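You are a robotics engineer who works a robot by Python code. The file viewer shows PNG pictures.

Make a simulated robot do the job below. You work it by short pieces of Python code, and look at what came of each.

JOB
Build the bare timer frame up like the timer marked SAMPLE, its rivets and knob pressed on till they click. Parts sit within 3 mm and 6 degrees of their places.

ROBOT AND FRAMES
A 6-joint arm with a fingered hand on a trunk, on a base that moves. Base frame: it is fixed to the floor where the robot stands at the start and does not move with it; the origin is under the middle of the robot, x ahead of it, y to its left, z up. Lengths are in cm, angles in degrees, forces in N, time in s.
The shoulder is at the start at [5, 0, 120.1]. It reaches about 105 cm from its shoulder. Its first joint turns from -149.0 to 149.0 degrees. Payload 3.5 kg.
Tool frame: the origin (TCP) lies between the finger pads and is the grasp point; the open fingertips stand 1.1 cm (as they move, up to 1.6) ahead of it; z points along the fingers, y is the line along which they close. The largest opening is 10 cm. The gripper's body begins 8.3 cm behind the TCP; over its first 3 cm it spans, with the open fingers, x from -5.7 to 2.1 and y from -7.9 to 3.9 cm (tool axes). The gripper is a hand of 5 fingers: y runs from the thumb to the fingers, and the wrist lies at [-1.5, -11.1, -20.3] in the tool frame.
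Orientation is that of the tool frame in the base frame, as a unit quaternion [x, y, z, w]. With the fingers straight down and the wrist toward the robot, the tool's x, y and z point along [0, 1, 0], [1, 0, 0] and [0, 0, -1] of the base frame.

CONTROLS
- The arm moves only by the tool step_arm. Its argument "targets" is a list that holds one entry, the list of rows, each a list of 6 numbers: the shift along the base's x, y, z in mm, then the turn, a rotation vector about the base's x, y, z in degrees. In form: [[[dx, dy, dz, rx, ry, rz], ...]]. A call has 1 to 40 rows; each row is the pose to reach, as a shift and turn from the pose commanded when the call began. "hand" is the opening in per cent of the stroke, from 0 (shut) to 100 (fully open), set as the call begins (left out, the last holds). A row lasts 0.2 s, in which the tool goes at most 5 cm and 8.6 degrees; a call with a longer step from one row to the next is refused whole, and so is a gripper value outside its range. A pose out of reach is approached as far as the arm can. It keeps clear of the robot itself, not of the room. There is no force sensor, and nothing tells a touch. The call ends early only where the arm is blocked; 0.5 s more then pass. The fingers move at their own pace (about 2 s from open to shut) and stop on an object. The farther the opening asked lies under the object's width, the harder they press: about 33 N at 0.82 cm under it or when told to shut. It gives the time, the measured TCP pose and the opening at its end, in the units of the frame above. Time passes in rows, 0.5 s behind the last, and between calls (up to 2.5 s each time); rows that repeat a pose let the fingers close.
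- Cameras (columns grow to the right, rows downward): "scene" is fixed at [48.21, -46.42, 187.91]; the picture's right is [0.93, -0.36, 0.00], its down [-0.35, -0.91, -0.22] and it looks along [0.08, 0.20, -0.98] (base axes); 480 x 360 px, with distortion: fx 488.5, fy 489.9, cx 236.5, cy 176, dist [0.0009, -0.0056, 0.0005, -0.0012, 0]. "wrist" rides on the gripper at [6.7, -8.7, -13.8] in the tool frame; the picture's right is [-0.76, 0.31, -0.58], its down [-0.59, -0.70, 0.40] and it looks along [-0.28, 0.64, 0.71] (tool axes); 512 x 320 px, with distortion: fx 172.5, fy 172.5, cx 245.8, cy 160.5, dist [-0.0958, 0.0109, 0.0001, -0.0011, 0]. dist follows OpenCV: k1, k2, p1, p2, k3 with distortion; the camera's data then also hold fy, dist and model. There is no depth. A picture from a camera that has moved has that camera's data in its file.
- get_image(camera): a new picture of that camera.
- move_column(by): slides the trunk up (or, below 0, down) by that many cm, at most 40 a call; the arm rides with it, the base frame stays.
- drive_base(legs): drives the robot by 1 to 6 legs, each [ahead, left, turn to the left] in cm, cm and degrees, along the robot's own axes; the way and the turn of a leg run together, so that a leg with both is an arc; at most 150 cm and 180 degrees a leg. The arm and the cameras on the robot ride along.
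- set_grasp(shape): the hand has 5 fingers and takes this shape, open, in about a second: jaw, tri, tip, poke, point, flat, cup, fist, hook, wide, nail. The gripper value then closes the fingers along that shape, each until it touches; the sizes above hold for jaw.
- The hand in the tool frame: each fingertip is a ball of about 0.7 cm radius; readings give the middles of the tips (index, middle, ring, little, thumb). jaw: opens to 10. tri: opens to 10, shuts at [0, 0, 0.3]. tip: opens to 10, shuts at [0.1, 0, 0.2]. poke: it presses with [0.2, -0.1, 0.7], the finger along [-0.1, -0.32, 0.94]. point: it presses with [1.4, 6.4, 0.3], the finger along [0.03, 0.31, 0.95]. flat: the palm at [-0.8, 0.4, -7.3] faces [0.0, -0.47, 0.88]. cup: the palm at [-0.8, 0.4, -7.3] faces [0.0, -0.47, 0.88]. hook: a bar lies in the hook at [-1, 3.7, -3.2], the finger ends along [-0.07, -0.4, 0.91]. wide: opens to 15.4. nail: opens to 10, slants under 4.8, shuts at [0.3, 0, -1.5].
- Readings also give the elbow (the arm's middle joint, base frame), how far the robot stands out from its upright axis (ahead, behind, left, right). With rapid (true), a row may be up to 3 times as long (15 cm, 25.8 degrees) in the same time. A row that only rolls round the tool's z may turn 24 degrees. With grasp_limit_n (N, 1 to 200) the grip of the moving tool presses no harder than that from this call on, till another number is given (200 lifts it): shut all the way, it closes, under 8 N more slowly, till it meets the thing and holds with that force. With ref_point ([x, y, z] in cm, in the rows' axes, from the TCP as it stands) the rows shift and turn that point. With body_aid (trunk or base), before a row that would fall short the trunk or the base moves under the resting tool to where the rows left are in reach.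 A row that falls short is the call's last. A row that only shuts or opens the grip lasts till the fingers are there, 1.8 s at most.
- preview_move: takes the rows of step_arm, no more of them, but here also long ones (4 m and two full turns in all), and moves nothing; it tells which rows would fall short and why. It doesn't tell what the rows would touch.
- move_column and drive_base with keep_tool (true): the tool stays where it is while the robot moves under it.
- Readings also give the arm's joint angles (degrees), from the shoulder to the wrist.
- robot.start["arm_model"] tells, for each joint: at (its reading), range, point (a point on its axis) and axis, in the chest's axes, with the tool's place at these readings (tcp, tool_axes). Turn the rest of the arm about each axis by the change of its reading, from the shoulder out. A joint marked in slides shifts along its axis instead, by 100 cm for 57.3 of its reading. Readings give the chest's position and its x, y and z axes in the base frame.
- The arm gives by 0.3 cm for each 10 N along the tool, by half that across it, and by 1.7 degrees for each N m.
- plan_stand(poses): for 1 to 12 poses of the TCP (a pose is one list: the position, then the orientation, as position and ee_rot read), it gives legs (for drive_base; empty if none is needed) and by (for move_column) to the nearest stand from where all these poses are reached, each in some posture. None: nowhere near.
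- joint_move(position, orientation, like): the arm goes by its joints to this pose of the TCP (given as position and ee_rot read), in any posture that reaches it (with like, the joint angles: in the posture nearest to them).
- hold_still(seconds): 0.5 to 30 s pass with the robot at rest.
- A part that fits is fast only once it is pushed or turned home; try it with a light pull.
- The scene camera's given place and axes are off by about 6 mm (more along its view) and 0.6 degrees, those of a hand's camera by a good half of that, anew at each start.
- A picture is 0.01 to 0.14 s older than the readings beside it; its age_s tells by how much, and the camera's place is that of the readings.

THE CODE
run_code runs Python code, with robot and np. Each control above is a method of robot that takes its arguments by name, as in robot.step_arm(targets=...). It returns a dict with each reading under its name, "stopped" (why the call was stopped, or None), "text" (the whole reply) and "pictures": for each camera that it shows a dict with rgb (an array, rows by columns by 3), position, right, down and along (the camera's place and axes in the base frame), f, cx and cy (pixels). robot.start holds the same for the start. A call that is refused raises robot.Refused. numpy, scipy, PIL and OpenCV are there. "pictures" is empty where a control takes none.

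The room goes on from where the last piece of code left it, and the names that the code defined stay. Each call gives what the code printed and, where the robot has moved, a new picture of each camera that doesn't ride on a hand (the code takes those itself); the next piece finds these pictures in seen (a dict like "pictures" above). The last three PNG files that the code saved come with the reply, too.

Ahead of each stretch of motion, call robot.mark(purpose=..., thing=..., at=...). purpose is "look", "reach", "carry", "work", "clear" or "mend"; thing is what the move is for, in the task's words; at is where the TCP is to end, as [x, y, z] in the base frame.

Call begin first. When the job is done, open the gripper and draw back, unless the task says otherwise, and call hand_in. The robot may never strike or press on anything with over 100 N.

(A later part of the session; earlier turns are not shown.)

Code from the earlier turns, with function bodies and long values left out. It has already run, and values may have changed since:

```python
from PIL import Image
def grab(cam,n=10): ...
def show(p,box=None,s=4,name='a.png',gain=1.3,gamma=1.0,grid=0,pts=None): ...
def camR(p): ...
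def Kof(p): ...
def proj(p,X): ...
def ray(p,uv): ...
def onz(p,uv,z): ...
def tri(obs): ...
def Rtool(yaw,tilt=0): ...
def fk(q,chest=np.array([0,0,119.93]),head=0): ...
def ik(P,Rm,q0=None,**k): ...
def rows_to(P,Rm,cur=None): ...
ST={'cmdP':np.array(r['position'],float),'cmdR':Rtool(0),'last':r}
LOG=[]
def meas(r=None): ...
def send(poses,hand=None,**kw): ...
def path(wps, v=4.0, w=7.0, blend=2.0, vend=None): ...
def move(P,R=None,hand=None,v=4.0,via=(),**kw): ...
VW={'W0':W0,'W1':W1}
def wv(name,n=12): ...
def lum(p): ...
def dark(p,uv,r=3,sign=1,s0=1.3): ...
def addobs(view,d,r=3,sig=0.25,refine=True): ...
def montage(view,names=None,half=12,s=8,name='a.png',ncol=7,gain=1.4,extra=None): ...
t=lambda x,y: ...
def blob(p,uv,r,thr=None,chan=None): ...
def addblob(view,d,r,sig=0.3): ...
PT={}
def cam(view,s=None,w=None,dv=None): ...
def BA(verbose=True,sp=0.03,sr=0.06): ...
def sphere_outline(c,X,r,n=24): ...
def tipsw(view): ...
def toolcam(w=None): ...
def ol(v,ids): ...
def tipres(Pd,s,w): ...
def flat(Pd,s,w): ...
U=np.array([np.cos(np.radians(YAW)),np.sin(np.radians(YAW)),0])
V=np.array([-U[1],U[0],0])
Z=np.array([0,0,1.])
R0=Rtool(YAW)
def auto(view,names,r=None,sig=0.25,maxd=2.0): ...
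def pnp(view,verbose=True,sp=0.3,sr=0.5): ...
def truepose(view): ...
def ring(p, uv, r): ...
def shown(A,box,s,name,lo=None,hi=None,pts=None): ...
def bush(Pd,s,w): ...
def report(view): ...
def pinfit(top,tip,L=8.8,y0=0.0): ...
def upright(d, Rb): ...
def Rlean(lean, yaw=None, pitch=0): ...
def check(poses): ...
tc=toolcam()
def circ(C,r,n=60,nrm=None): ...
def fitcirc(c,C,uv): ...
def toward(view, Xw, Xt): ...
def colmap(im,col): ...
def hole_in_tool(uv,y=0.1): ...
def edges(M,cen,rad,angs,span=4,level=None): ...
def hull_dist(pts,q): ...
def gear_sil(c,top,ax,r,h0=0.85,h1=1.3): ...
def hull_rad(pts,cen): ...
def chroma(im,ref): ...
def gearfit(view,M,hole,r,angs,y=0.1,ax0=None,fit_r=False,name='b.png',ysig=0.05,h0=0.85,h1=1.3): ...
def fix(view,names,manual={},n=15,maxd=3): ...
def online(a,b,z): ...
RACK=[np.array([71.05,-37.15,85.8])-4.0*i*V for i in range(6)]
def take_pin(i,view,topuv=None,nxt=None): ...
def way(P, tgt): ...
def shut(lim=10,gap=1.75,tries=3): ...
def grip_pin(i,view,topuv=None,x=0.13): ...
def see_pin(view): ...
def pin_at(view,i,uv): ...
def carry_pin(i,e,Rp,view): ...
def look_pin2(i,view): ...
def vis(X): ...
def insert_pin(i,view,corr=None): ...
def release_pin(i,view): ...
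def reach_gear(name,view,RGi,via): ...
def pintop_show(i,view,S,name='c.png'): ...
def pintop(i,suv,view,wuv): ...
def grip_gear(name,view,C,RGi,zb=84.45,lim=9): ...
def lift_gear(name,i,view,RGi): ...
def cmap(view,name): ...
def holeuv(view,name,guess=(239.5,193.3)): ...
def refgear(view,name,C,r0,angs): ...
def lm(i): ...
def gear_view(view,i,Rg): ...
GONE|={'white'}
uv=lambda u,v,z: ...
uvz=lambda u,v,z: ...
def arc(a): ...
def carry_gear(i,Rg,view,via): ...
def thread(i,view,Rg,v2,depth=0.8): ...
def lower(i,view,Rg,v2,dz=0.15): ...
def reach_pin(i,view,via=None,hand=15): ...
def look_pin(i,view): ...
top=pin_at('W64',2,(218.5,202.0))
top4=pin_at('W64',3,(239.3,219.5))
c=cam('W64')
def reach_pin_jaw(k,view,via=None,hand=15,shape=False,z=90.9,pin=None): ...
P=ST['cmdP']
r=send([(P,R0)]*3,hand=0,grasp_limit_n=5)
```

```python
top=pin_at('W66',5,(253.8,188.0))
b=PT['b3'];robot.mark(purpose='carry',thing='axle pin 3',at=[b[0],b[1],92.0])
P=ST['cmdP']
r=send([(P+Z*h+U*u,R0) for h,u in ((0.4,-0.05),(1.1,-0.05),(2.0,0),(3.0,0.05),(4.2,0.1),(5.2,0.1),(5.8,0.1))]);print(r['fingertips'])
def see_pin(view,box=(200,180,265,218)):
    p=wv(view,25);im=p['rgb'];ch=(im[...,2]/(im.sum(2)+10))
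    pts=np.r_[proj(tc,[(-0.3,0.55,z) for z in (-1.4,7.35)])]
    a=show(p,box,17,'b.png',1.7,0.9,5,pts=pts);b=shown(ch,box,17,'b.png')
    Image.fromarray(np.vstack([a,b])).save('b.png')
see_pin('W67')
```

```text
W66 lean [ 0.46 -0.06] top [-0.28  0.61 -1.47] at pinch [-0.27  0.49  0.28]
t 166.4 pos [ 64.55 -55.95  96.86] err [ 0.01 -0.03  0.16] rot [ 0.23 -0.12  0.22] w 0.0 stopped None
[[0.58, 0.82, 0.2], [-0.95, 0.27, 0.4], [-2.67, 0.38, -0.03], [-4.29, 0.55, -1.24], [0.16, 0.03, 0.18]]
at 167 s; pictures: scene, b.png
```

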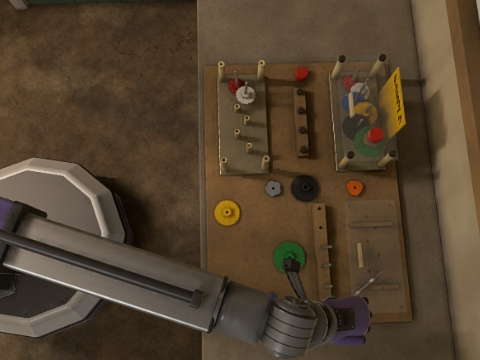

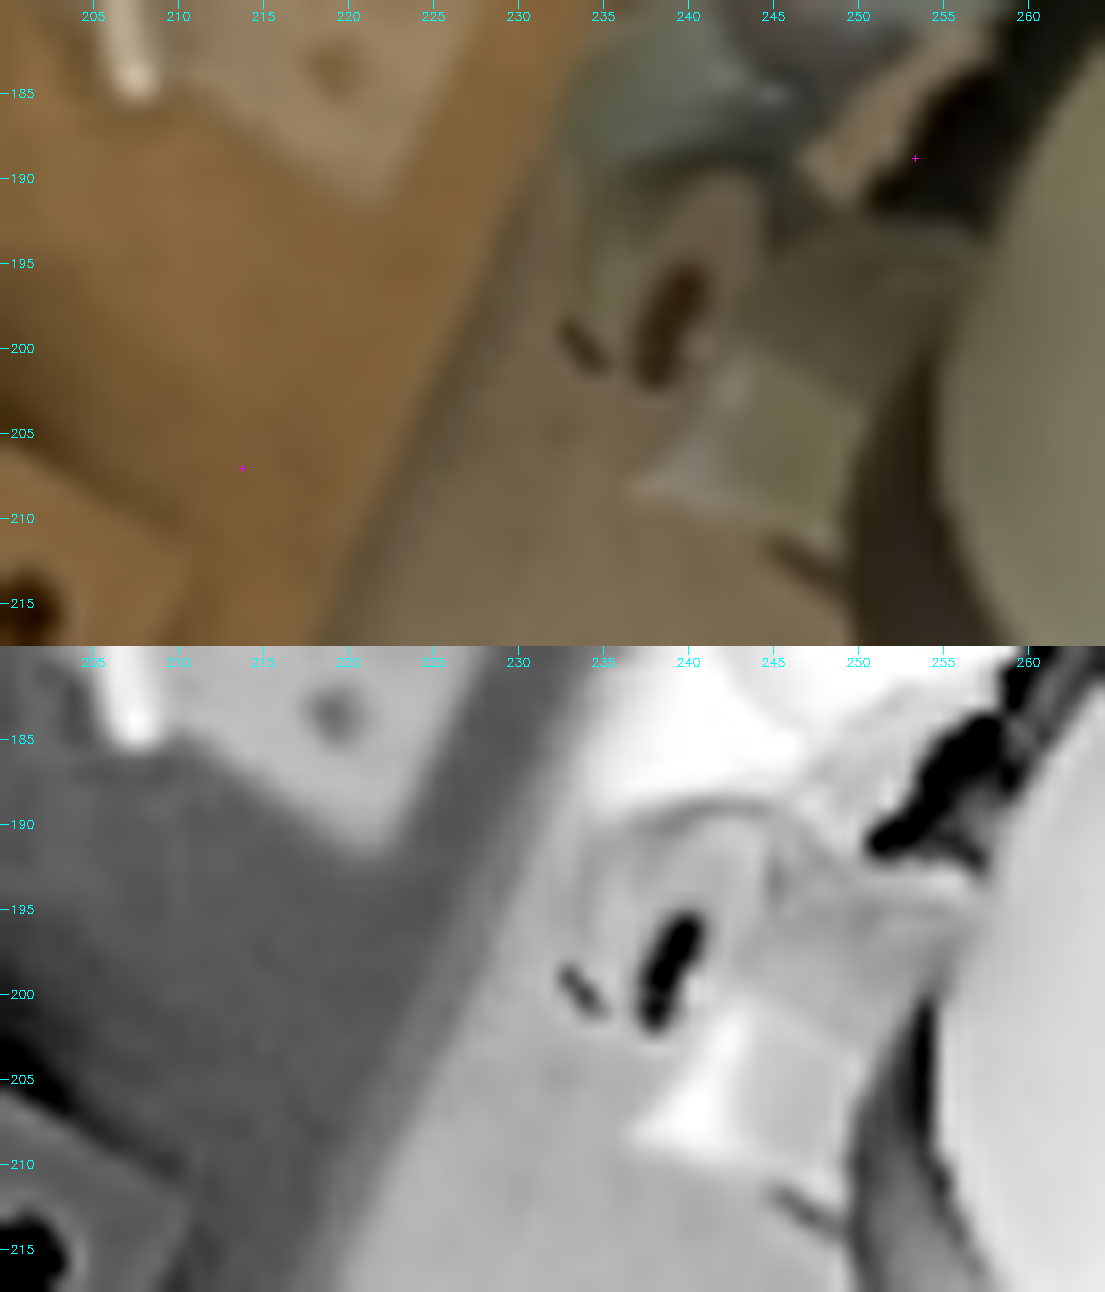

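```python
S=grab('scene',15);VW['S67']=S
show(S,(300,185,430,335),7,'a.png',1.5,0.9,10)
fix('W67',['green','gray','black','orange','blue','pNR','yellow'],n=20)
show(VW['W67'],(100,80,300,260),5,'b.png',1.5,0.9,10)
```

```text
W67 dv [-0.03  0.06  0.01  0.02  0.   -0.  ] sd [0.03 0.03 0.05 0.09 0.09 0.06] rms 0.05
{'green': (0.1, -0.0), 'black': (-0.0, 0.0), 'orange': (-0.0, -0.0), 'blue': (-0.1, 0.0)}
W67 true [ 64.54 -55.81  96.75] true-cmd [0.01 0.11 0.05] rot [ 0.21 -0.05  0.17] read-cmd [ 0.01 -0.03  0.16]
at 167 s; pictures: a.png, b.png
```

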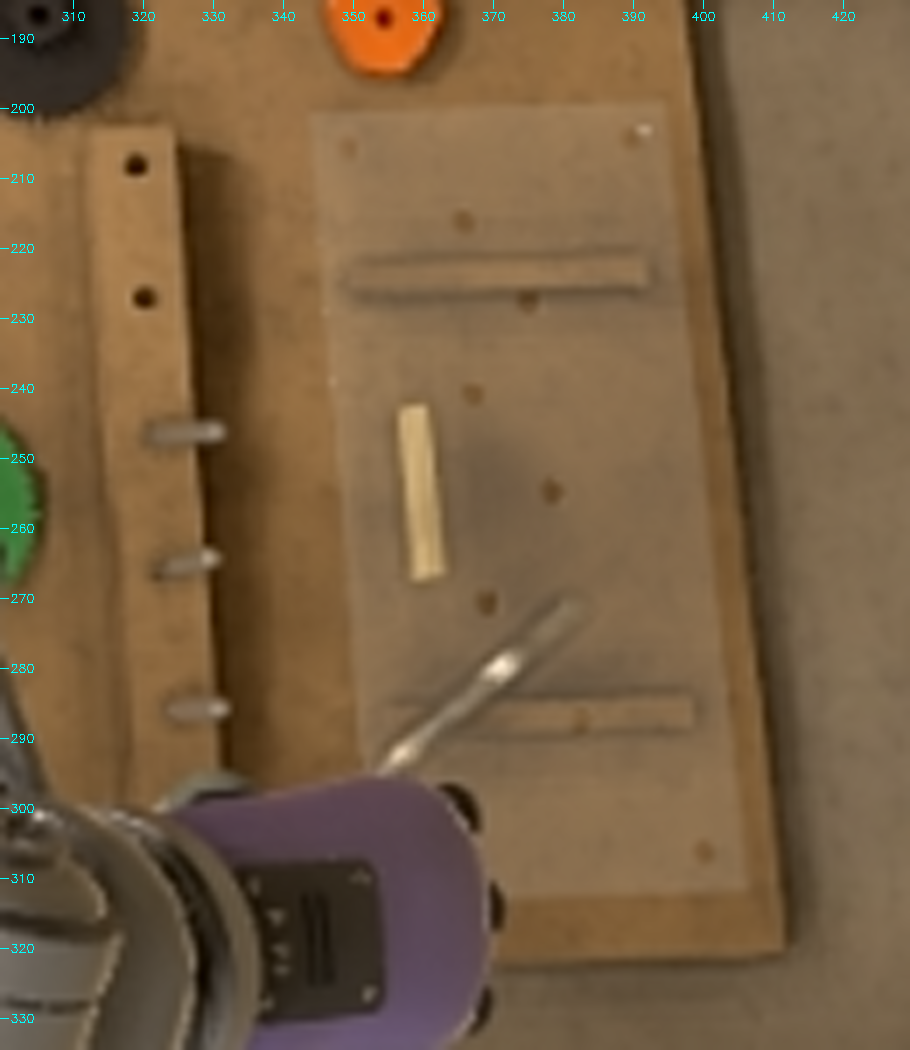

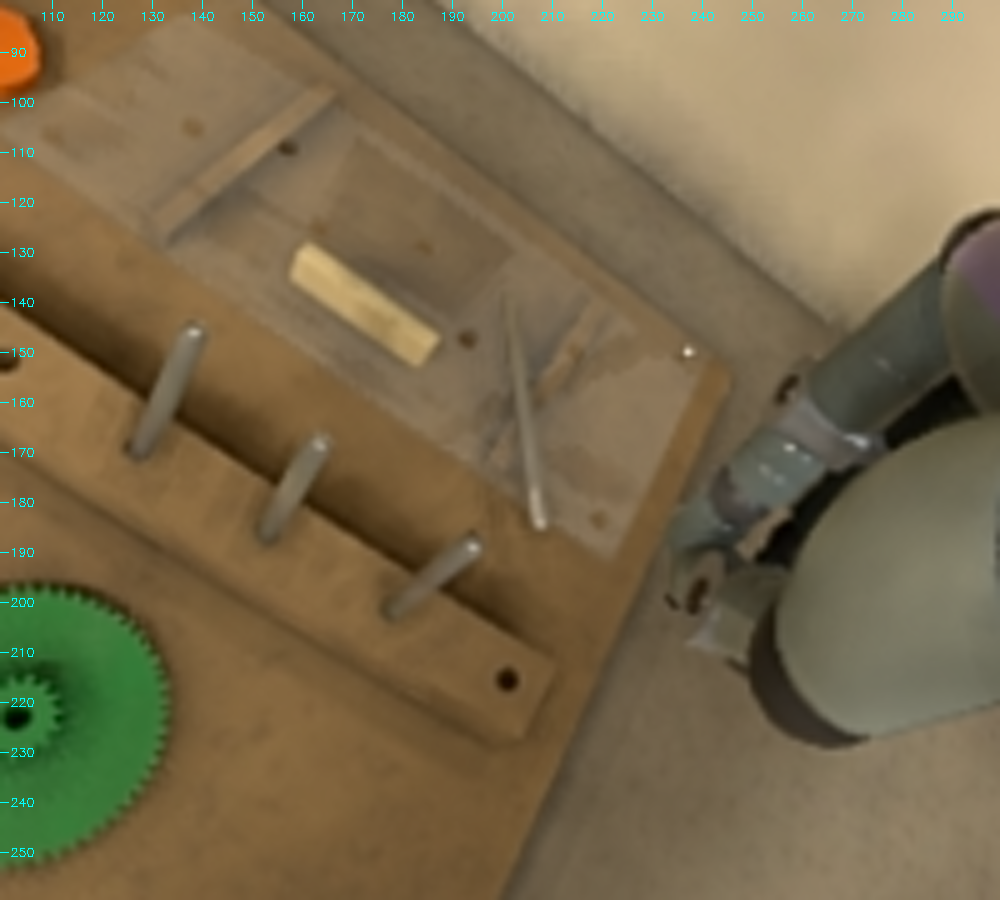

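```python
g=RACK[4]*[1,1,0]+[0,0,94.6]-0.3*V-np.array([-0.1,0.16,0])
robot.mark(purpose='mend',thing='axle pin 3',at=list(g))
ST['last']=robot.set_grasp(shape='nail');print(ST['last']['fingertips'])
P=ST['cmdP']
r=send([(P+(g-P)*k,R0) for k in (0.05,0.15,0.3,0.45,0.6,0.75,0.88,0.96,1)],hand=15,grasp_limit_n=200);print(r['fingertips'])
fix('W68',['green','gray','black','orange','blue','pNR','yellow'],n=40)
show(VW['W68'],(205,150,305,240),11,'b.png',1.8,0.9,5,pts=proj(tc,np.array(r['fingertips'])[[0,4]]))
```

```text
[[0.01, 5.32, -0.05], [-0.87, -1.21, -2.94], [-2.31, -1.68, -3.98], [-3.38, -1.56, -4.3], [0.0, -5.43, 0.44]]
t 169.9 pos [ 65.62 -52.7   94.59] err [-0.09 -0.02 -0.01] rot [ 0.23 -0.12  0.22] w 1.5 stopped None
[[0.36, 1.39, -1.46], [-0.86, -1.26, -3.28], [-2.31, -1.69, -4.05], [-3.28, -1.58, -4.92], [0.3, -1.53, -1.45]]
W68 dv [ 0.08 -0.03  0.08  0.01 -0.03  0.02] sd [0.04 0.03 0.06 0.1  0.1  0.08] rms 0.17
{'green': (0.1, -0.1), 'black': (-0.2, 0.1), 'orange': (0.2, -0.1)}
W68 true [ 65.6  -52.56  94.5 ] true-cmd [-0.11  0.11 -0.1 ] rot [ 0.27 -0.13  0.26] read-cmd [-0.09 -0.02 -0.01]
at 170 s; pictures: scene, b.png
```

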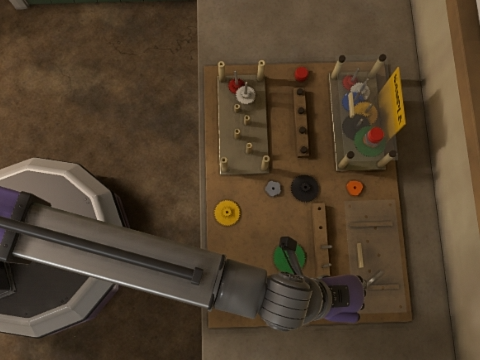

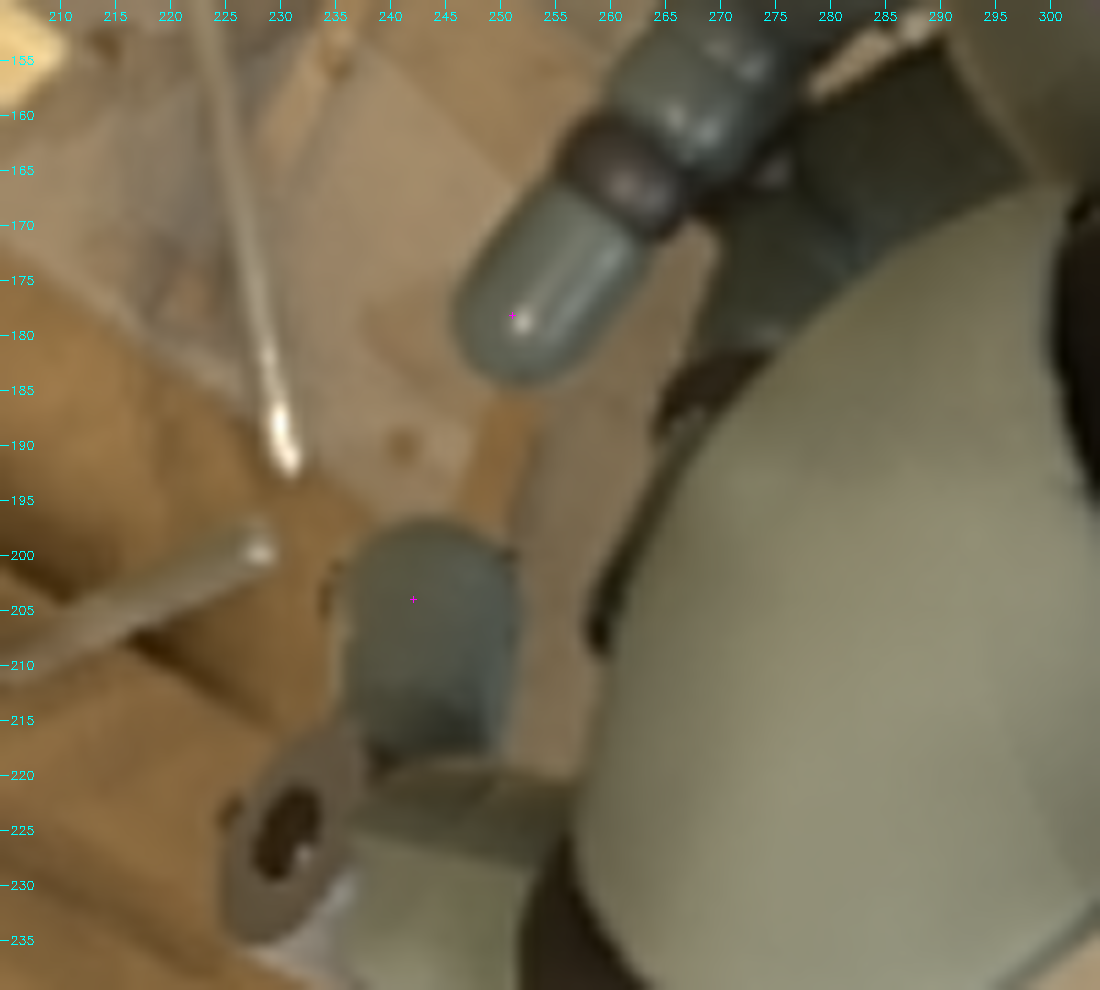

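```python
X=RACK[4]*[1,1,0]+[0,0,91.1]
g=toward('W68',X,np.array([0.32,-0.05,-1.46]))
robot.mark(purpose='reach',thing='axle pin 3',at=list(g))
move(g,R0,v=1.6);print(ST['last']['fingertips'])
def look_pin(i,view,box=(215,170,280,212)):
    P,R=fix(view,[n for n in ['green','gray','black','orange','blue','pNR','yellow'] if n not in GONE and vis(PT[n])],n=25)
    c=cam(view);axp=[RACK[i]+h*Z for h in (0,2,4,6.45)]
    p=VW[view];im=p['rgb'];ch=(im[...,2]/(im.sum(2)+10))
    a=show(p,box,16,'b.png',1.8,0.9,5,pts=np.r_[proj(c,axp),proj(tc,p['tips'][[0,4]])]);b=shown(ch,box,16,'b.png')
    Image.fromarray(np.vstack([a,b])).save('b.png')
    print('upright pin in tool',R.T@(RACK[i]*[1,1,0]+[0,0,P[2]+1.46]-P))
look_pin(4,'W69')
```

```text
t 171.3 pos [ 65.54 -52.54  89.64] err [-0.23  0.12 -0.1 ] rot [ 0.23 -0.12  0.22] w 1.47 stopped None
[[0.36, 1.39, -1.46], [-0.86, -1.26, -3.28], [-2.31, -1.69, -4.05], [-3.39, -1.61, -4.86], [0.3, -1.53, -1.45]]
W69 dv [ 0.08  0.05  0.01 -0.   -0.02  0.03] sd [0.03 0.02 0.05 0.09 0.1  0.07] rms 0.17
{'green': (0.0, -0.2), 'black': (-0.2, 0.2), 'orange': (0.2, -0.1)}
W69 true [ 65.62 -52.44  89.68] true-cmd [-0.15  0.21 -0.06] rot [ 0.21 -0.11  0.31] read-cmd [-0.23  0.12 -0.1 ]
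upright pin in tool [ 0.23  0.02 -1.46]
at 171 s; pictures: scene, b.png
```

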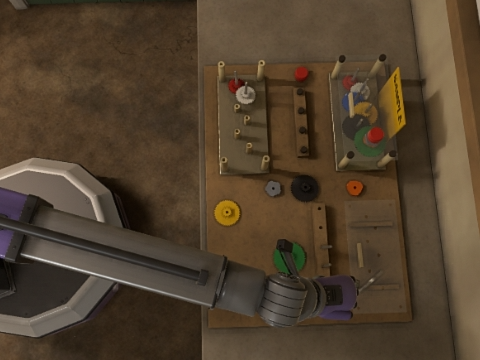

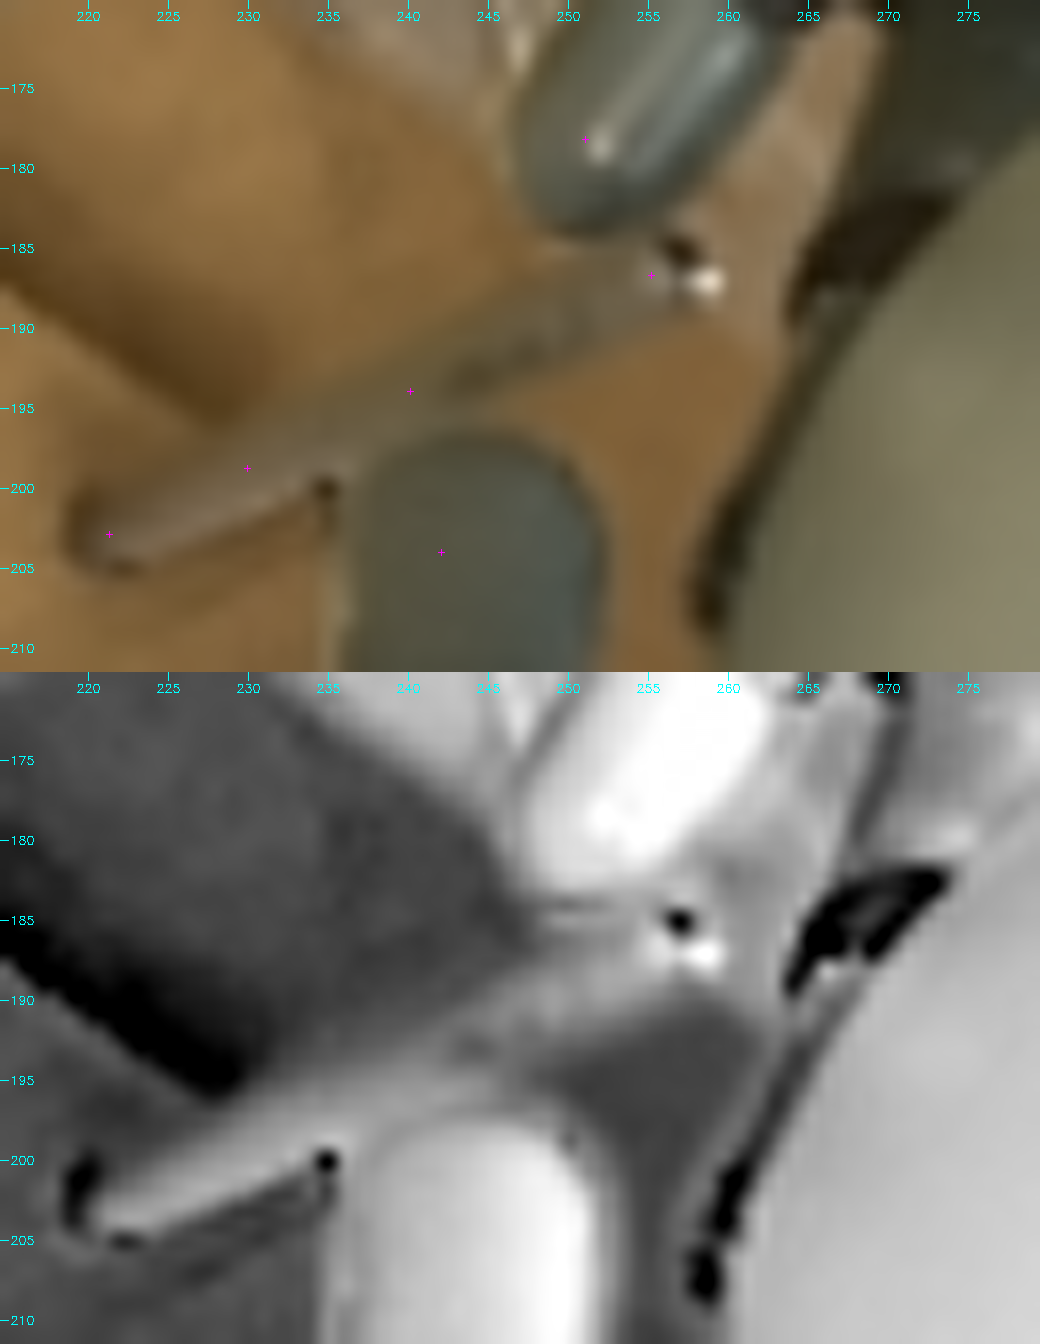

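```python
send([(ST['cmdP']-0.11*V+0.05*U,R0)])
look_pin(4,'W70')
```

```text
t 171.7 pos [ 65.62 -52.49  89.67] err [-0.16  0.29 -0.07] rot [ 0.23 -0.12  0.22] w 1.47 stopped None
W70 dv [ 0.08  0.02 -0.   -0.01 -0.01  0.06] sd [0.03 0.02 0.05 0.1  0.1  0.08] rms 0.29
{'green': (0.1, -0.4), 'black': (-0.3, 0.4), 'orange': (0.3, -0.1)}
W70 true [ 65.63 -52.48  89.66] true-cmd [-0.15  0.3  -0.08] rot [ 0.27 -0.04  0.27] read-cmd [-0.16  0.29 -0.07]
upright pin in tool [ 0.26 -0.01 -1.46]
at 172 s; pictures: scene, b.png
```

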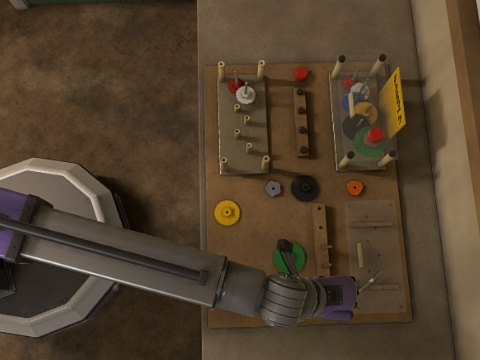

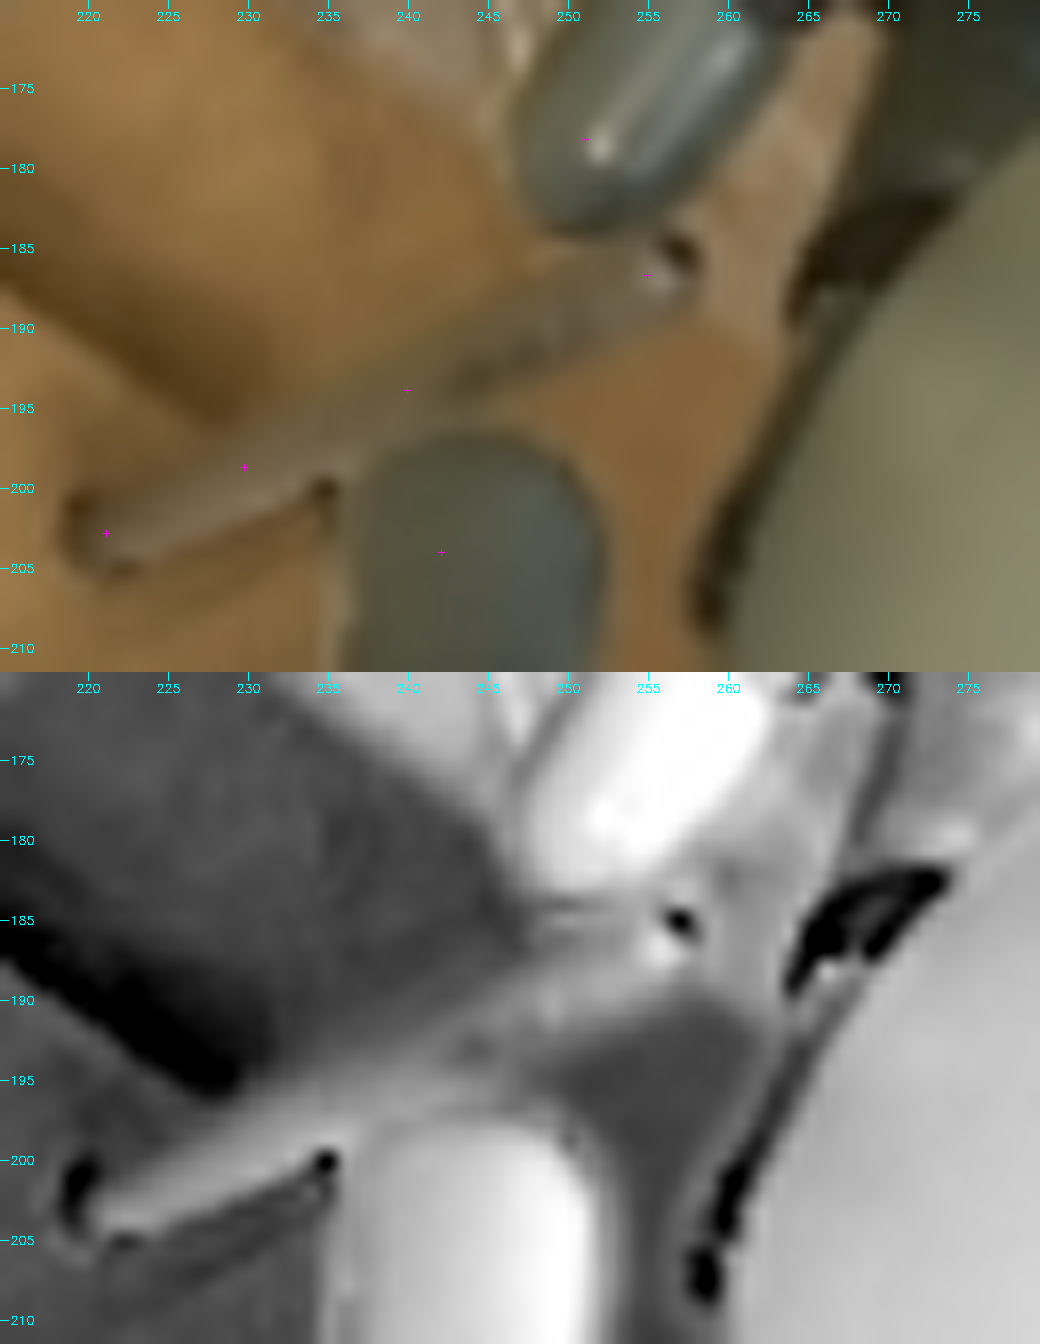

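```python
P=ST['cmdP']
r=send([(P,R0)]*3,hand=0,grasp_limit_n=5);print(r['fingertips'])
look_pin(4,'W71')
```

```text
t 173.5 pos [ 65.57 -52.5   89.68] err [-0.21  0.28 -0.06] rot [ 0.23 -0.12  0.22] w 0.0 stopped None
[[0.53, 0.22, -1.85], [-0.82, -1.41, -3.99], [-2.34, -1.81, -4.68], [-3.4, -1.75, -5.48], [0.3, -0.76, -1.55]]
W71 dv [ 0.11  0.01  0.   -0.01 -0.01  0.06] sd [0.03 0.02 0.05 0.09 0.1  0.07] rms 0.19
{'green': (0.1, -0.3), 'black': (-0.2, 0.2), 'orange': (0.1, -0.1)}
W71 true [ 65.61 -52.49  89.66] true-cmd [-0.16  0.29 -0.08] rot [ 0.23 -0.03  0.28] read-cmd [-0.21  0.28 -0.06]
upright pin in tool [ 0.28  0.01 -1.46]
at 173 s; pictures: scene, b.png
```

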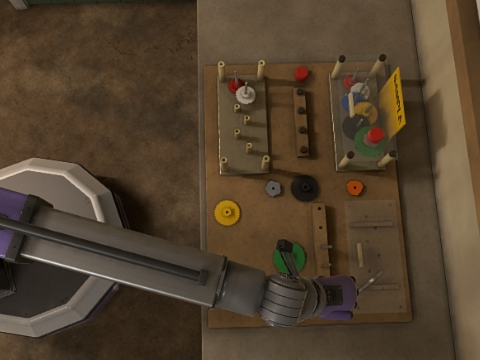

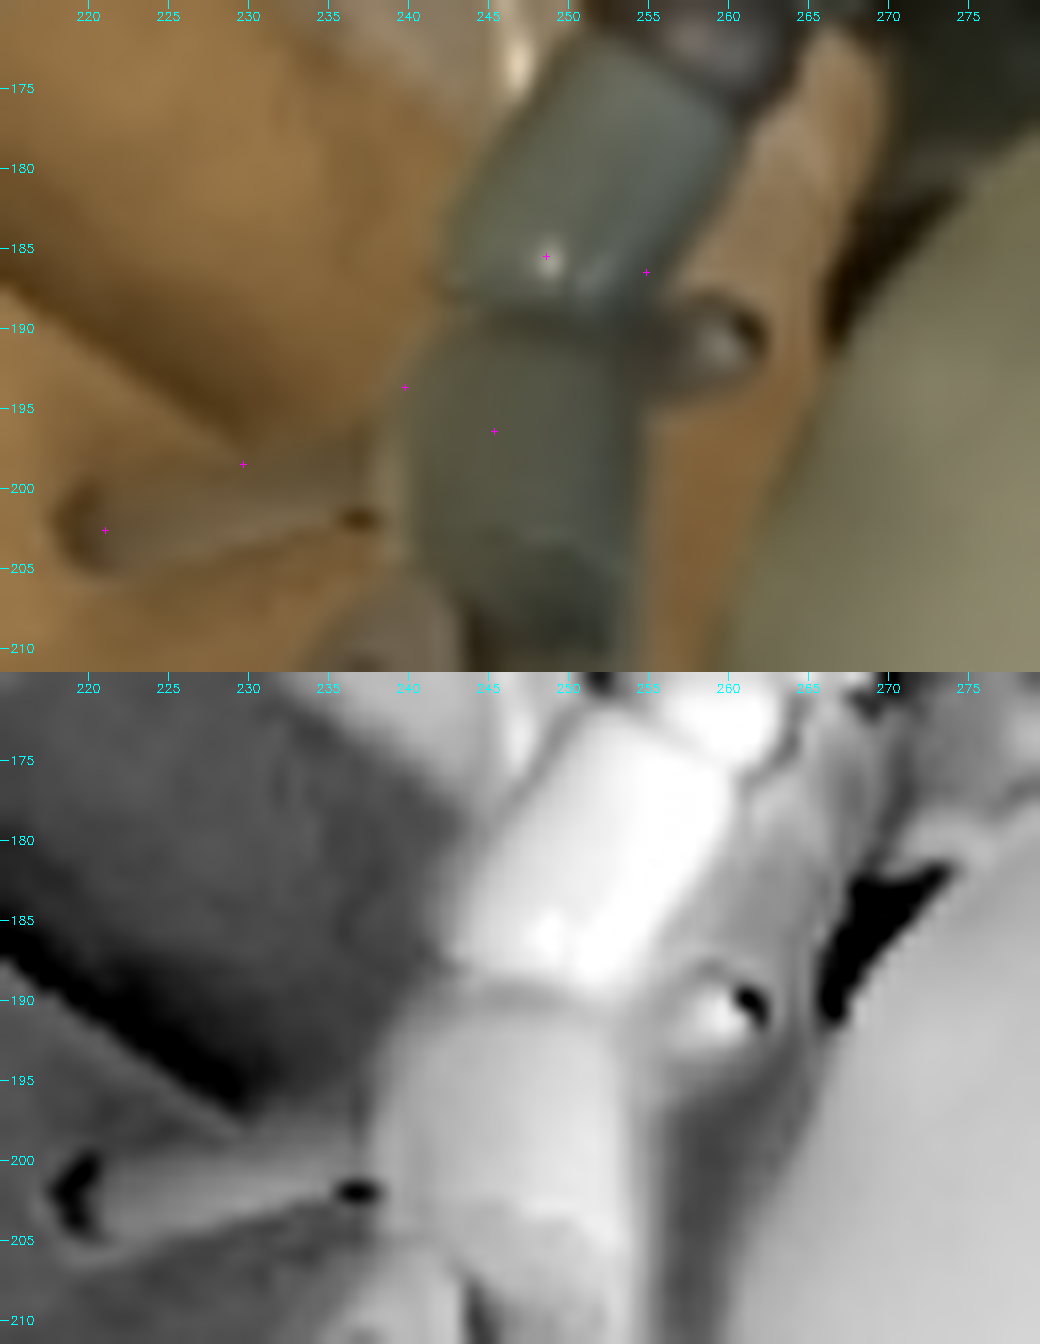

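```python
P=ST['cmdP'].copy()
X=RACK[3]*[1,1,0]+[0,0,90.9]
g=X-0.0*V-0.22*U-np.array([-0.13,0.16,0])
robot.mark(purpose='mend',thing='axle pin 3',at=list(g))
up=np.r_[g[:2],94.8]
r=send([(P,R0),(P,R0),(P+0.6*Z,R0),(P+2.2*Z,R0),(P+3.9*Z+0.3*V,R0),(P+4.9*Z+1.6*V,R0),(up-0.8*V,R0),(up,R0)],hand=18,grasp_limit_n=200)
ST['last']=robot.set_grasp(shape='tri')
r=send([(up,R0)]*1+[(up-h*Z,R0) for h in (0.05,0.1,0.2,0.4,0.8,1.4,2.2,3.0,3.6,3.9)],hand=13);print(r['fingertips'])
def look_pin(i,view,box=(212,172,277,214),zp=0.3):
    P,R=fix(view,[n for n in ['green','gray','black','orange','blue','pNR','yellow'] if n not in GONE and vis(PT[n])],n=25)
    c=cam(view);axp=[RACK[i]+h*Z for h in (0,2,4,6.45)]
    p=VW[view];im=p['rgb'];ch=(im[...,2]/(im.sum(2)+10))
    a=show(p,box,16,'b.png',1.8,0.9,5,pts=np.r_[proj(c,axp),proj(tc,p['tips'][[0,1,4]])]);b=shown(ch,box,16,'b.png')
    Image.fromarray(np.vstack([a,b])).save('b.png')
    print('upright pin in tool',R.T@(RACK[i]*[1,1,0]+[0,0,P[2]-zp]-P))
look_pin(3,'W72')
```

```text
t 176.1 pos [ 66.87 -48.42  94.71] err [-0.1   0.13 -0.09] rot [ 0.23 -0.12  0.12] w 1.85 stopped None
t 181.2 pos [ 66.85 -48.4   90.99] err [-0.12  0.15  0.09] rot [ 0.23 -0.12  0.22] w 1.12 stopped None
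[[0.88, 1.45, 0.37], [-0.92, 1.34, 0.39], [-2.44, -1.57, -4.12], [-3.32, -1.66, -4.87], [-0.1, -1.44, 0.22]]
W72 dv [ 0.23  0.06  0.02  0.01 -0.04  0.01] sd [0.03 0.02 0.05 0.1  0.1  0.08] rms 0.16
{'green': (-0.0, -0.3), 'black': (-0.1, 0.2), 'orange': (0.1, -0.1)}
W72 true [ 66.82 -48.3   90.91] true-cmd [-0.15  0.24  0.01] rot [ 0.23 -0.07  0.25] read-cmd [-0.12  0.15  0.09]
upright pin in tool [-0.08  0.27  0.3 ]
at 181 s; pictures: scene, b.png
```

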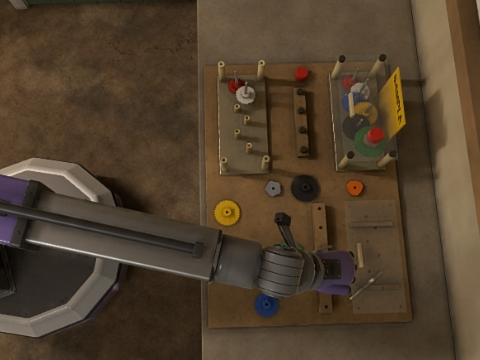

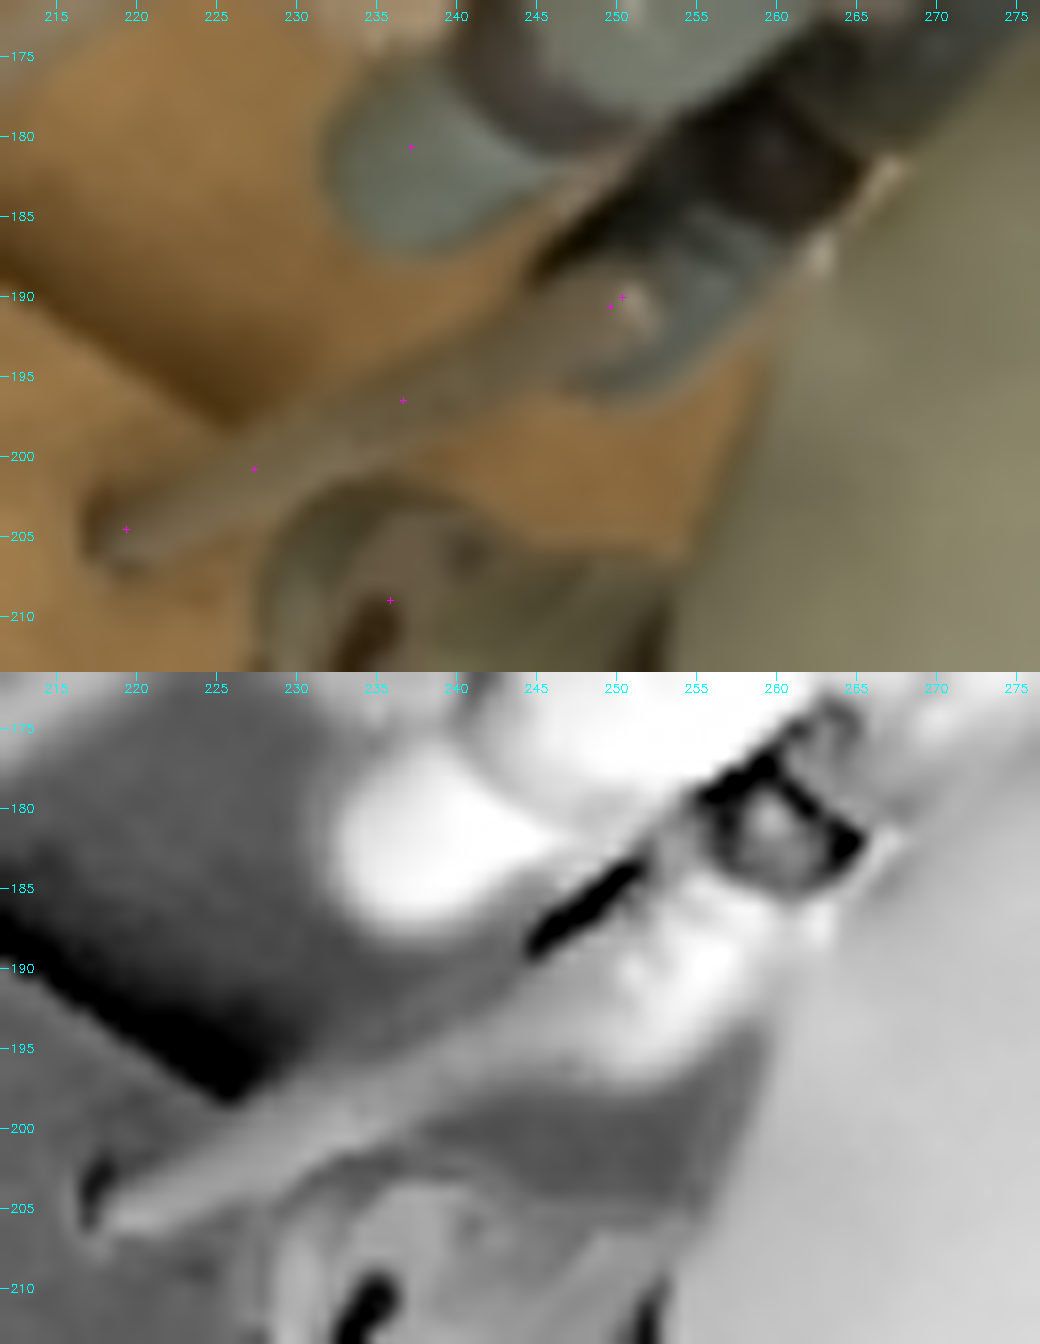

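```python
for k,v in VW.items():
    if 'tips' in v and 'cmd' in v: print(k,v['cmd'][0].round(2),v['tips'][0],v['tips'][1],v['tips'][4])
for k in range(0,48):
    r=LOG[k][2];print(k,r['time_s'],r['shape'],LOG[k][0].round(2),r['grip_width'],r['fingertips'][0],r['fingertips'][4],r['fingertips'][2][2])
```

```text
W27 [ 69.86 -41.8   91.18] [0.18 1.54 0.3 ] [-0.85 -1.16 -3.2 ] [-0.05 -1.66  0.34]
W28 [ 69.88 -41.72  91.18] [0.12 1.06 0.16] [-0.87 -0.98 -3.59] [ 0.21 -0.01  0.07]
W29 [ 69.88 -41.72  91.18] [0.15 1.37 0.31] [-0.9  -1.21 -3.26] [-0.03 -1.52  0.32]
W30 [ 70.24 -40.94  91.17] [0.12 1.45 0.32] [-0.87 -1.29 -3.19] [ 0.  -1.6  0.3]
W31 [ 70.17 -40.85  91.17] [0.12 1.45 0.32] [-0.87 -1.29 -3.19] [ 0.1  -0.95  0.31]
W32 [ 70.17 -40.85  91.17] [0.14 1.07 0.18] [-0.87 -1.29 -3.19] [ 0.1  -0.95  0.31]
W33 [ 70.07 -40.9   91.97] [0.09 1.5  0.35] [-0.87 -1.29 -3.19] [ 0.1  -0.95  0.31]
W34 [ 70.08 -40.83  91.18] [0.07 1.23 0.35] [-0.87 -1.29 -3.19] [-0.05 -1.32  0.24]
W35 [ 70.26 -40.92  91.18] [0.23 0.72 0.22] [-0.86 -1.46 -3.65] [-0.05 -0.9   0.26]
W36 [ 70.38 -40.78  94.58] [0.23 0.72 0.22] [-0.86 -1.57 -4.86] [-0.05 -0.9   0.26]
W37 [65.73 -8.52 94.54] [0.23 0.72 0.22] [-0.86 -1.57 -4.86] [ 0.16 -0.9   0.25]
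W37i [65.68 -8.44 91.78] [0.23 0.72 0.22] [-0.86 -1.57 -4.86] [ 0.16 -0.9   0.25]
W38 [65.68 -8.44 95.18] [0.   1.91 0.33] [-0.9  -1.16 -3.22] [-0.03 -1.95  0.34]
W39 [ 48.65 -37.05  85.61] [0.02 2.13 0.27] [-0.98 -1.1  -3.24] [-0.04 -2.1   0.3 ]
W39g [ 48.59 -37.16  84.77] [0.03 1.54 0.31] [-0.96 -1.26 -3.41] [ 0.12 -1.03  0.27]
W40 [ 48.59 -37.16  87.47] [0.04 1.58 0.3 ] [-0.83 -1.52 -4.41] [ 0.02 -1.13  0.22]
W41 [65.15 -8.52 95.22] [0.1  1.44 0.3 ] [-0.96 -1.08 -3.32] [ 0.09 -0.71  0.43]
W42 [65.15 -8.52 95.22] [0.13 1.02 0.19] [-0.96 -1.08 -3.32] [ 0.09 -0.71  0.43]
W43 [ 54.45 -24.67  85.97] [-0.09  3.51  0.38] [-0.95 -1.09 -3.23] [-0.04 -3.62  0.29]
W44 [ 54.45 -24.67  84.68] [0.01 2.68 0.43] [-0.96 -1.28 -3.55] [ 0.04 -2.68  0.22]
W45 [ 54.05 -25.81  87.28] [-0.01  3.41  0.4 ] [-0.77 -1.69 -4.88] [ 0.03 -1.69  0.31]
W46 [ 45.66 -44.81  86.6 ] [0.06 3.33 0.36] [-0.77 -1.69 -4.88] [ 0.03 -1.69  0.31]
W47 [ 45.93 -44.05  84.82] [0.06 3.33 0.36] [-0.76 -1.6  -4.75] [-0.04 -1.6   0.28]
W48 [ 46.77 -44.67  90.  ] [0.76 5.54 0.06] [-0.91  5.24  0.49] [ 0.   -5.79  0.29]
W49 [ 46.17 -45.89  85.8 ] [0.97 2.14 0.39] [-0.89  2.07  0.4 ] [ 0.01 -2.61  0.3 ]
W50 [ 46.22 -45.97  84.73] [0.79 1.1  0.29] [-0.98  1.77  0.35] [ 0.03 -2.01  0.29]
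W51 [ 46.22 -45.97  86.73] [0.79 1.1  0.29] [-0.92  1.9   0.51] [-0.04 -1.85  0.23]
W52 [ 56.5 -32.5  87.3] [0.79 1.1  0.29] [-0.88  2.    0.5 ] [-0.04 -1.85  0.23]
W53 [65.49 -8.34 94.87] [0.79 1.1  0.29] [-0.88  2.    0.5 ] [-0.04 -1.85  0.23]
W54 [65.69 -8.51 93.6 ] [0.79 1.1  0.29] [-0.88  2.    0.5 ] [-0.04 -1.85  0.23]
W55 [65.91 -8.41 87.7 ] [0.79 1.1  0.29] [-0.89  1.92  0.45] [-0.04 -1.85  0.23]
W56 [65.91 -8.41 95.9 ] [0.83 2.3  0.44] [-0.81  2.24  0.37] [ 0.01 -2.31  0.3 ]
W57 [ 68.54 -44.95  91.1 ] [0.11 1.53 0.3 ] [-0.86 -1.24 -3.16] [-0.05 -1.57  0.3 ]
W58 [ 68.47 -44.86  91.1 ] [0.24 0.92 0.21] [-0.91 -1.08 -3.43] [ 0.34 -0.11  0.27]
W59 [ 68.46 -45.18  91.1 ] [0.09 1.37 0.37] [-0.92 -1.19 -3.18] [ 0.03 -1.44  0.29]
W60 [ 68.6  -45.47  91.1 ] [0.09 1.37 0.37] [-0.92 -1.19 -3.18] [ 0.03 -1.44  0.29]
W61 [ 68.62 -45.4   91.1 ] [0.09 1.37 0.37] [-0.92 -1.19 -3.18] [ 0.03 -1.44  0.29]
W62 [ 68.62 -45.4   91.1 ] [0.1  1.08 0.13] [-0.91 -1.19 -3.64] [ 0.07 -0.58  0.24]
W63 [ 68.34 -45.3   91.1 ] [0.17 1.06 0.34] [-0.94 -1.3  -3.91] [-0.04 -0.6   0.43]
W64 [ 68.36 -45.81  96.9 ] [0.15 0.59 0.1 ] [-0.83 -1.23 -4.29] [ 0.2  -0.28  0.31]
W65 [ 64.44 -55.89  90.9 ] [0.58 1.39 0.31] [-1.09  1.42  0.33] [ 0.02 -1.69  0.32]
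W66 [ 64.44 -55.89  90.9 ] [0.51 0.95 0.39] [-1.12  0.35  0.26] [ 0.04 -0.29  0.25]
W67 [ 64.54 -55.92  96.7 ] [0.58 0.82 0.2 ] [-0.95  0.27  0.4 ] [0.16 0.03 0.18]
W68 [ 65.71 -52.68  94.6 ] [ 0.36  1.39 -1.46] [-0.86 -1.26 -3.28] [ 0.3  -1.53 -1.45]
W69 [ 65.77 -52.66  89.74] [ 0.36  1.39 -1.46] [-0.86 -1.26 -3.28] [ 0.3  -1.53 -1.45]
W70 [ 65.78 -52.78  89.74] [ 0.36  1.39 -1.46] [-0.86 -1.26 -3.28] [ 0.3  -1.53 -1.45]
W71 [ 65.78 -52.78  89.74] [ 0.53  0.22 -1.85] [-0.82 -1.41 -3.99] [ 0.3  -0.76 -1.55]
W72 [ 66.97 -48.55  90.9 ] [0.88 1.45 0.37] [-0.92  1.34  0.39] [-0.1  -1.44  0.22]
0 6.8 tip [ 52. -38. 101.] 3.17 [0.02, 2.22, 0.4] [0.02, -2.32, 0.25] -4.09
1 9.2 tip [ 69.8 -37.6  96.5] 3.17 [0.02, 2.22, 0.4] [0.02, -2.32, 0.25] -4.09
2 11.3 tip [ 71.07 -37.36  91.45] 2.53 [0.02, 1.72, 0.29] [0.01, -1.79, 0.32] -4.03
3 11.9 tip [ 70.91 -37.89  91.45] 2.53 [0.02, 1.72, 0.29] [0.01, -1.79, 0.32] -4.03
4 13.9 tip [ 70.91 -37.89  91.45] 0.29 [0.12, 0.9, 0.22] [0.11, -0.73, 0.34] -4.63
5 18.5 tip [64.74 -5.57 96.8 ] 0.01 [0.18, 0.77, 0.12] [0.12, -0.83, 0.35] -5.48
6 19.7 tip [64.81 -5.3  93.85] 0.01 [0.18, 0.77, 0.12] [0.12, -0.83, 0.35] -5.48
7 21.2 tip [64.89 -5.33 91.95] 0.01 [0.18, 0.77, 0.12] [0.12, -0.83, 0.35] -5.48
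8 22.0 tip [64.89 -5.33 91.65] 0.01 [0.18, 0.49, 0.0] [0.18, -0.63, 0.17] -5.48
9 23.2 tip [64.89 -5.33 91.95] 1.59 [0.11, 1.64, 0.41] [0.14, -1.65, 0.3] -4.77
10 27.2 tip [ 47.05 -42.39  85.69] 2.83 [-0.03, 2.37, 0.41] [-0.06, -2.48, 0.31] -3.95
11 27.9 tip [ 47.08 -42.33  84.94] 2.83 [-0.03, 2.37, 0.41] [-0.06, -2.48, 0.31] -3.95
12 29.5 tip [ 47.08 -42.33  84.94] 1.59 [0.15, 1.34, 0.26] [-0.03, -1.1, 0.18] -4.31
13 30.6 tip [ 47.08 -42.33  86.94] 0.01 [0.2, 0.54, 0.11] [0.18, -0.77, 0.3] -4.09
14 31.8 tip [ 47.08 -42.33  85.84] 2.6 [-0.05, 2.13, 0.36] [0.0, -2.3, 0.33] -4.09
15 32.7 tip [ 47.25 -42.43  84.69] 2.32 [0.02, 1.91, 0.38] [0.02, -1.97, 0.32] -4.09
16 33.6 tip [ 47.25 -42.43  84.69] 1.98 [0.04, 1.67, 0.26] [0.08, -1.31, 0.22] -4.09
17 34.6 tip [ 47.25 -42.43  86.49] 1.89 [0.11, 1.36, 0.32] [-0.01, -1.16, 0.2] -5.23
18 38.8 tip [64.44 -5.06 97.46] 1.87 [0.11, 1.36, 0.32] [-0.01, -1.16, 0.2] -5.55
19 40.0 tip [64.27 -5.4  95.06] 1.91 [0.11, 1.36, 0.32] [0.1, -1.2, 0.19] -5.55
20 41.5 tip [64.37 -5.28 93.86] 1.84 [0.11, 1.36, 0.32] [0.1, -1.2, 0.19] -5.55
21 43.2 tip [64.47 -5.55 89.37] 1.86 [0.1, 1.49, 0.32] [0.1, -1.2, 0.19] -5.55
22 44.7 tip [64.64 -5.72 87.08] 1.09 [0.21, 1.37, 0.34] [0.12, -1.19, 0.23] -5.55
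23 46.6 tip [64.64 -5.72 87.08] 3.45 [-0.03, 2.31, 0.46] [0.01, -2.43, 0.36] -4.05
24 48.0 tip [64.54 -6.   95.28] 3.45 [-0.03, 2.31, 0.46] [0.01, -2.43, 0.36] -4.05
25 52.0 tip [ 69.71 -41.11  91.45] 2.06 [0.08, 1.76, 0.34] [-0.12, -1.94, 0.3] -4.05
26 52.6 tip [ 69.88 -41.19  91.63] 2.06 [0.08, 1.76, 0.34] [-0.12, -1.94, 0.3] -4.05
27 54.6 tip [ 69.88 -41.19  91.63] 0.97 [0.15, 1.58, 0.29] [0.16, -0.61, 0.35] -4.19
28 58.6 tip [65.66 -8.4  95.62] 0.0 [0.44, 0.4, 0.04] [0.08, -0.33, 0.21] -5.53
29 62.2 tip [ 69.83 -41.13  91.55] 1.81 [0.03, 1.7, 0.46] [-0.06, -1.73, 0.3] -4.07
30 62.8 tip [ 69.9  -41.75  91.36] 1.81 [0.03, 1.7, 0.46] [-0.06, -1.73, 0.3] -4.07
31 65.0 tip [ 69.9  -41.75  91.36] 0.54 [0.09, 1.17, 0.22] [0.12, -0.47, 0.3] -4.97
32 66.3 tip [ 69.96 -41.57  94.96] 0.08 [0.25, 0.69, 0.23] [0.28, 0.08, 0.09] -5.44
33 68.7 tip [ 69.86 -41.8   91.18] 2.28 [0.18, 1.54, 0.3] [-0.05, -1.66, 0.34] -4.06
34 72.4 tip [ 69.88 -41.72  91.18] 1.32 [0.12, 1.06, 0.16] [0.21, -0.01, 0.07] -5.03
35 77.0 tip [ 69.88 -41.72  91.18] 1.32 [0.15, 1.37, 0.31] [-0.03, -1.52, 0.32] -4.29
36 77.7 tip [ 70.24 -40.94  91.17] 1.54 [0.12, 1.45, 0.32] [0.0, -1.6, 0.3] -3.97
37 78.8 tip [ 70.17 -40.85  91.17] 1.06 [0.12, 1.45, 0.32] [0.1, -0.95, 0.31] -3.97
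38 80.8 tip [ 70.07 -40.9   91.97] 1.01 [0.09, 1.5, 0.35] [0.1, -0.95, 0.31] -3.97
39 82.2 tip [ 70.08 -40.83  91.18] 1.08 [0.07, 1.23, 0.35] [-0.05, -1.32, 0.24] -4.07
40 82.8 tip [ 70.26 -40.92  91.18] 1.08 [0.07, 1.23, 0.35] [-0.05, -1.32, 0.24] -4.07
41 84.1 tip [ 70.26 -40.92  91.18] 0.42 [0.23, 0.72, 0.22] [-0.05, -0.9, 0.26] -4.7
42 85.8 tip [ 70.38 -40.78  94.58] 0.42 [0.23, 0.72, 0.22] [-0.05, -0.9, 0.26] -5.5
43 89.7 tip [65.73 -8.52 94.54] 0.05 [0.23, 0.72, 0.22] [0.16, -0.9, 0.25] -5.5
44 91.2 tip [65.68 -8.44 91.78] 0.05 [0.23, 0.72, 0.22] [0.16, -0.9, 0.25] -5.5
45 93.8 tip [65.68 -8.44 95.18] 2.69 [0.0, 1.91, 0.33] [-0.03, -1.95, 0.34] -4.04
46 97.6 tip [ 48.65 -37.05  85.61] 3.2 [0.02, 2.13, 0.27] [-0.04, -2.1, 0.3] -4.04
47 98.7 tip [ 48.59 -37.16  84.77] 2.77 [0.02, 2.1, 0.42] [0.08, -1.87, 0.16] -4.19
at 181 s; pictures: none, as the robot has not moved
```

```python
box=(205,175,265,220)
ims=[show(VW[v],box,9,'a.png',1.8,0.9,5,pts=proj(tc,VW[v]['tips'][[0,4]])) for v in ['W34','W35','W36','W37','W37i','W63']]
Image.fromarray(np.vstack([np.hstack(ims[:3]),np.hstack(ims[3:])])).save('a.png')
print([k for k in VW])
```

```text
['W0', 'W1', 'W2', 'W3', 'S0', 'W4', 'W5', 'W6', 'W7', 'W8', 'W9', 'W10', 'W11', 'S1', 'W12', 'W13', 'W14', 'W15', 'W16', 'W17', 'W18', 'W19', 'W20', 'W21', 'W22', 'W23', 'W23g', 'W24', 'W25', 'W25g', 'W26', 'W27', 'W28', 'W29', 'W30', 'W31', 'W32', 'W33', 'W34', 'W35', 'W36', 'W37', 'W37i', 'W38', 'W39', 'S2', 'W39g', 'W40', 'W41', 'S3', 'W42', 'W43', 'W44', 'W45', 'W46', 'W47', 'W48', 'W49', 'W50', 'W51', 'W52', 'W53', 'W54', 'W55', 'W56', 'W57', 'W58', 'W59', 'W60', 'W61', 'W62', 'W63', 'W64', 'W65', 'W66', 'W67', 'S67', 'W68', 'W69', 'W70', 'W71', 'W72']
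at 181 s; pictures: a.png
```

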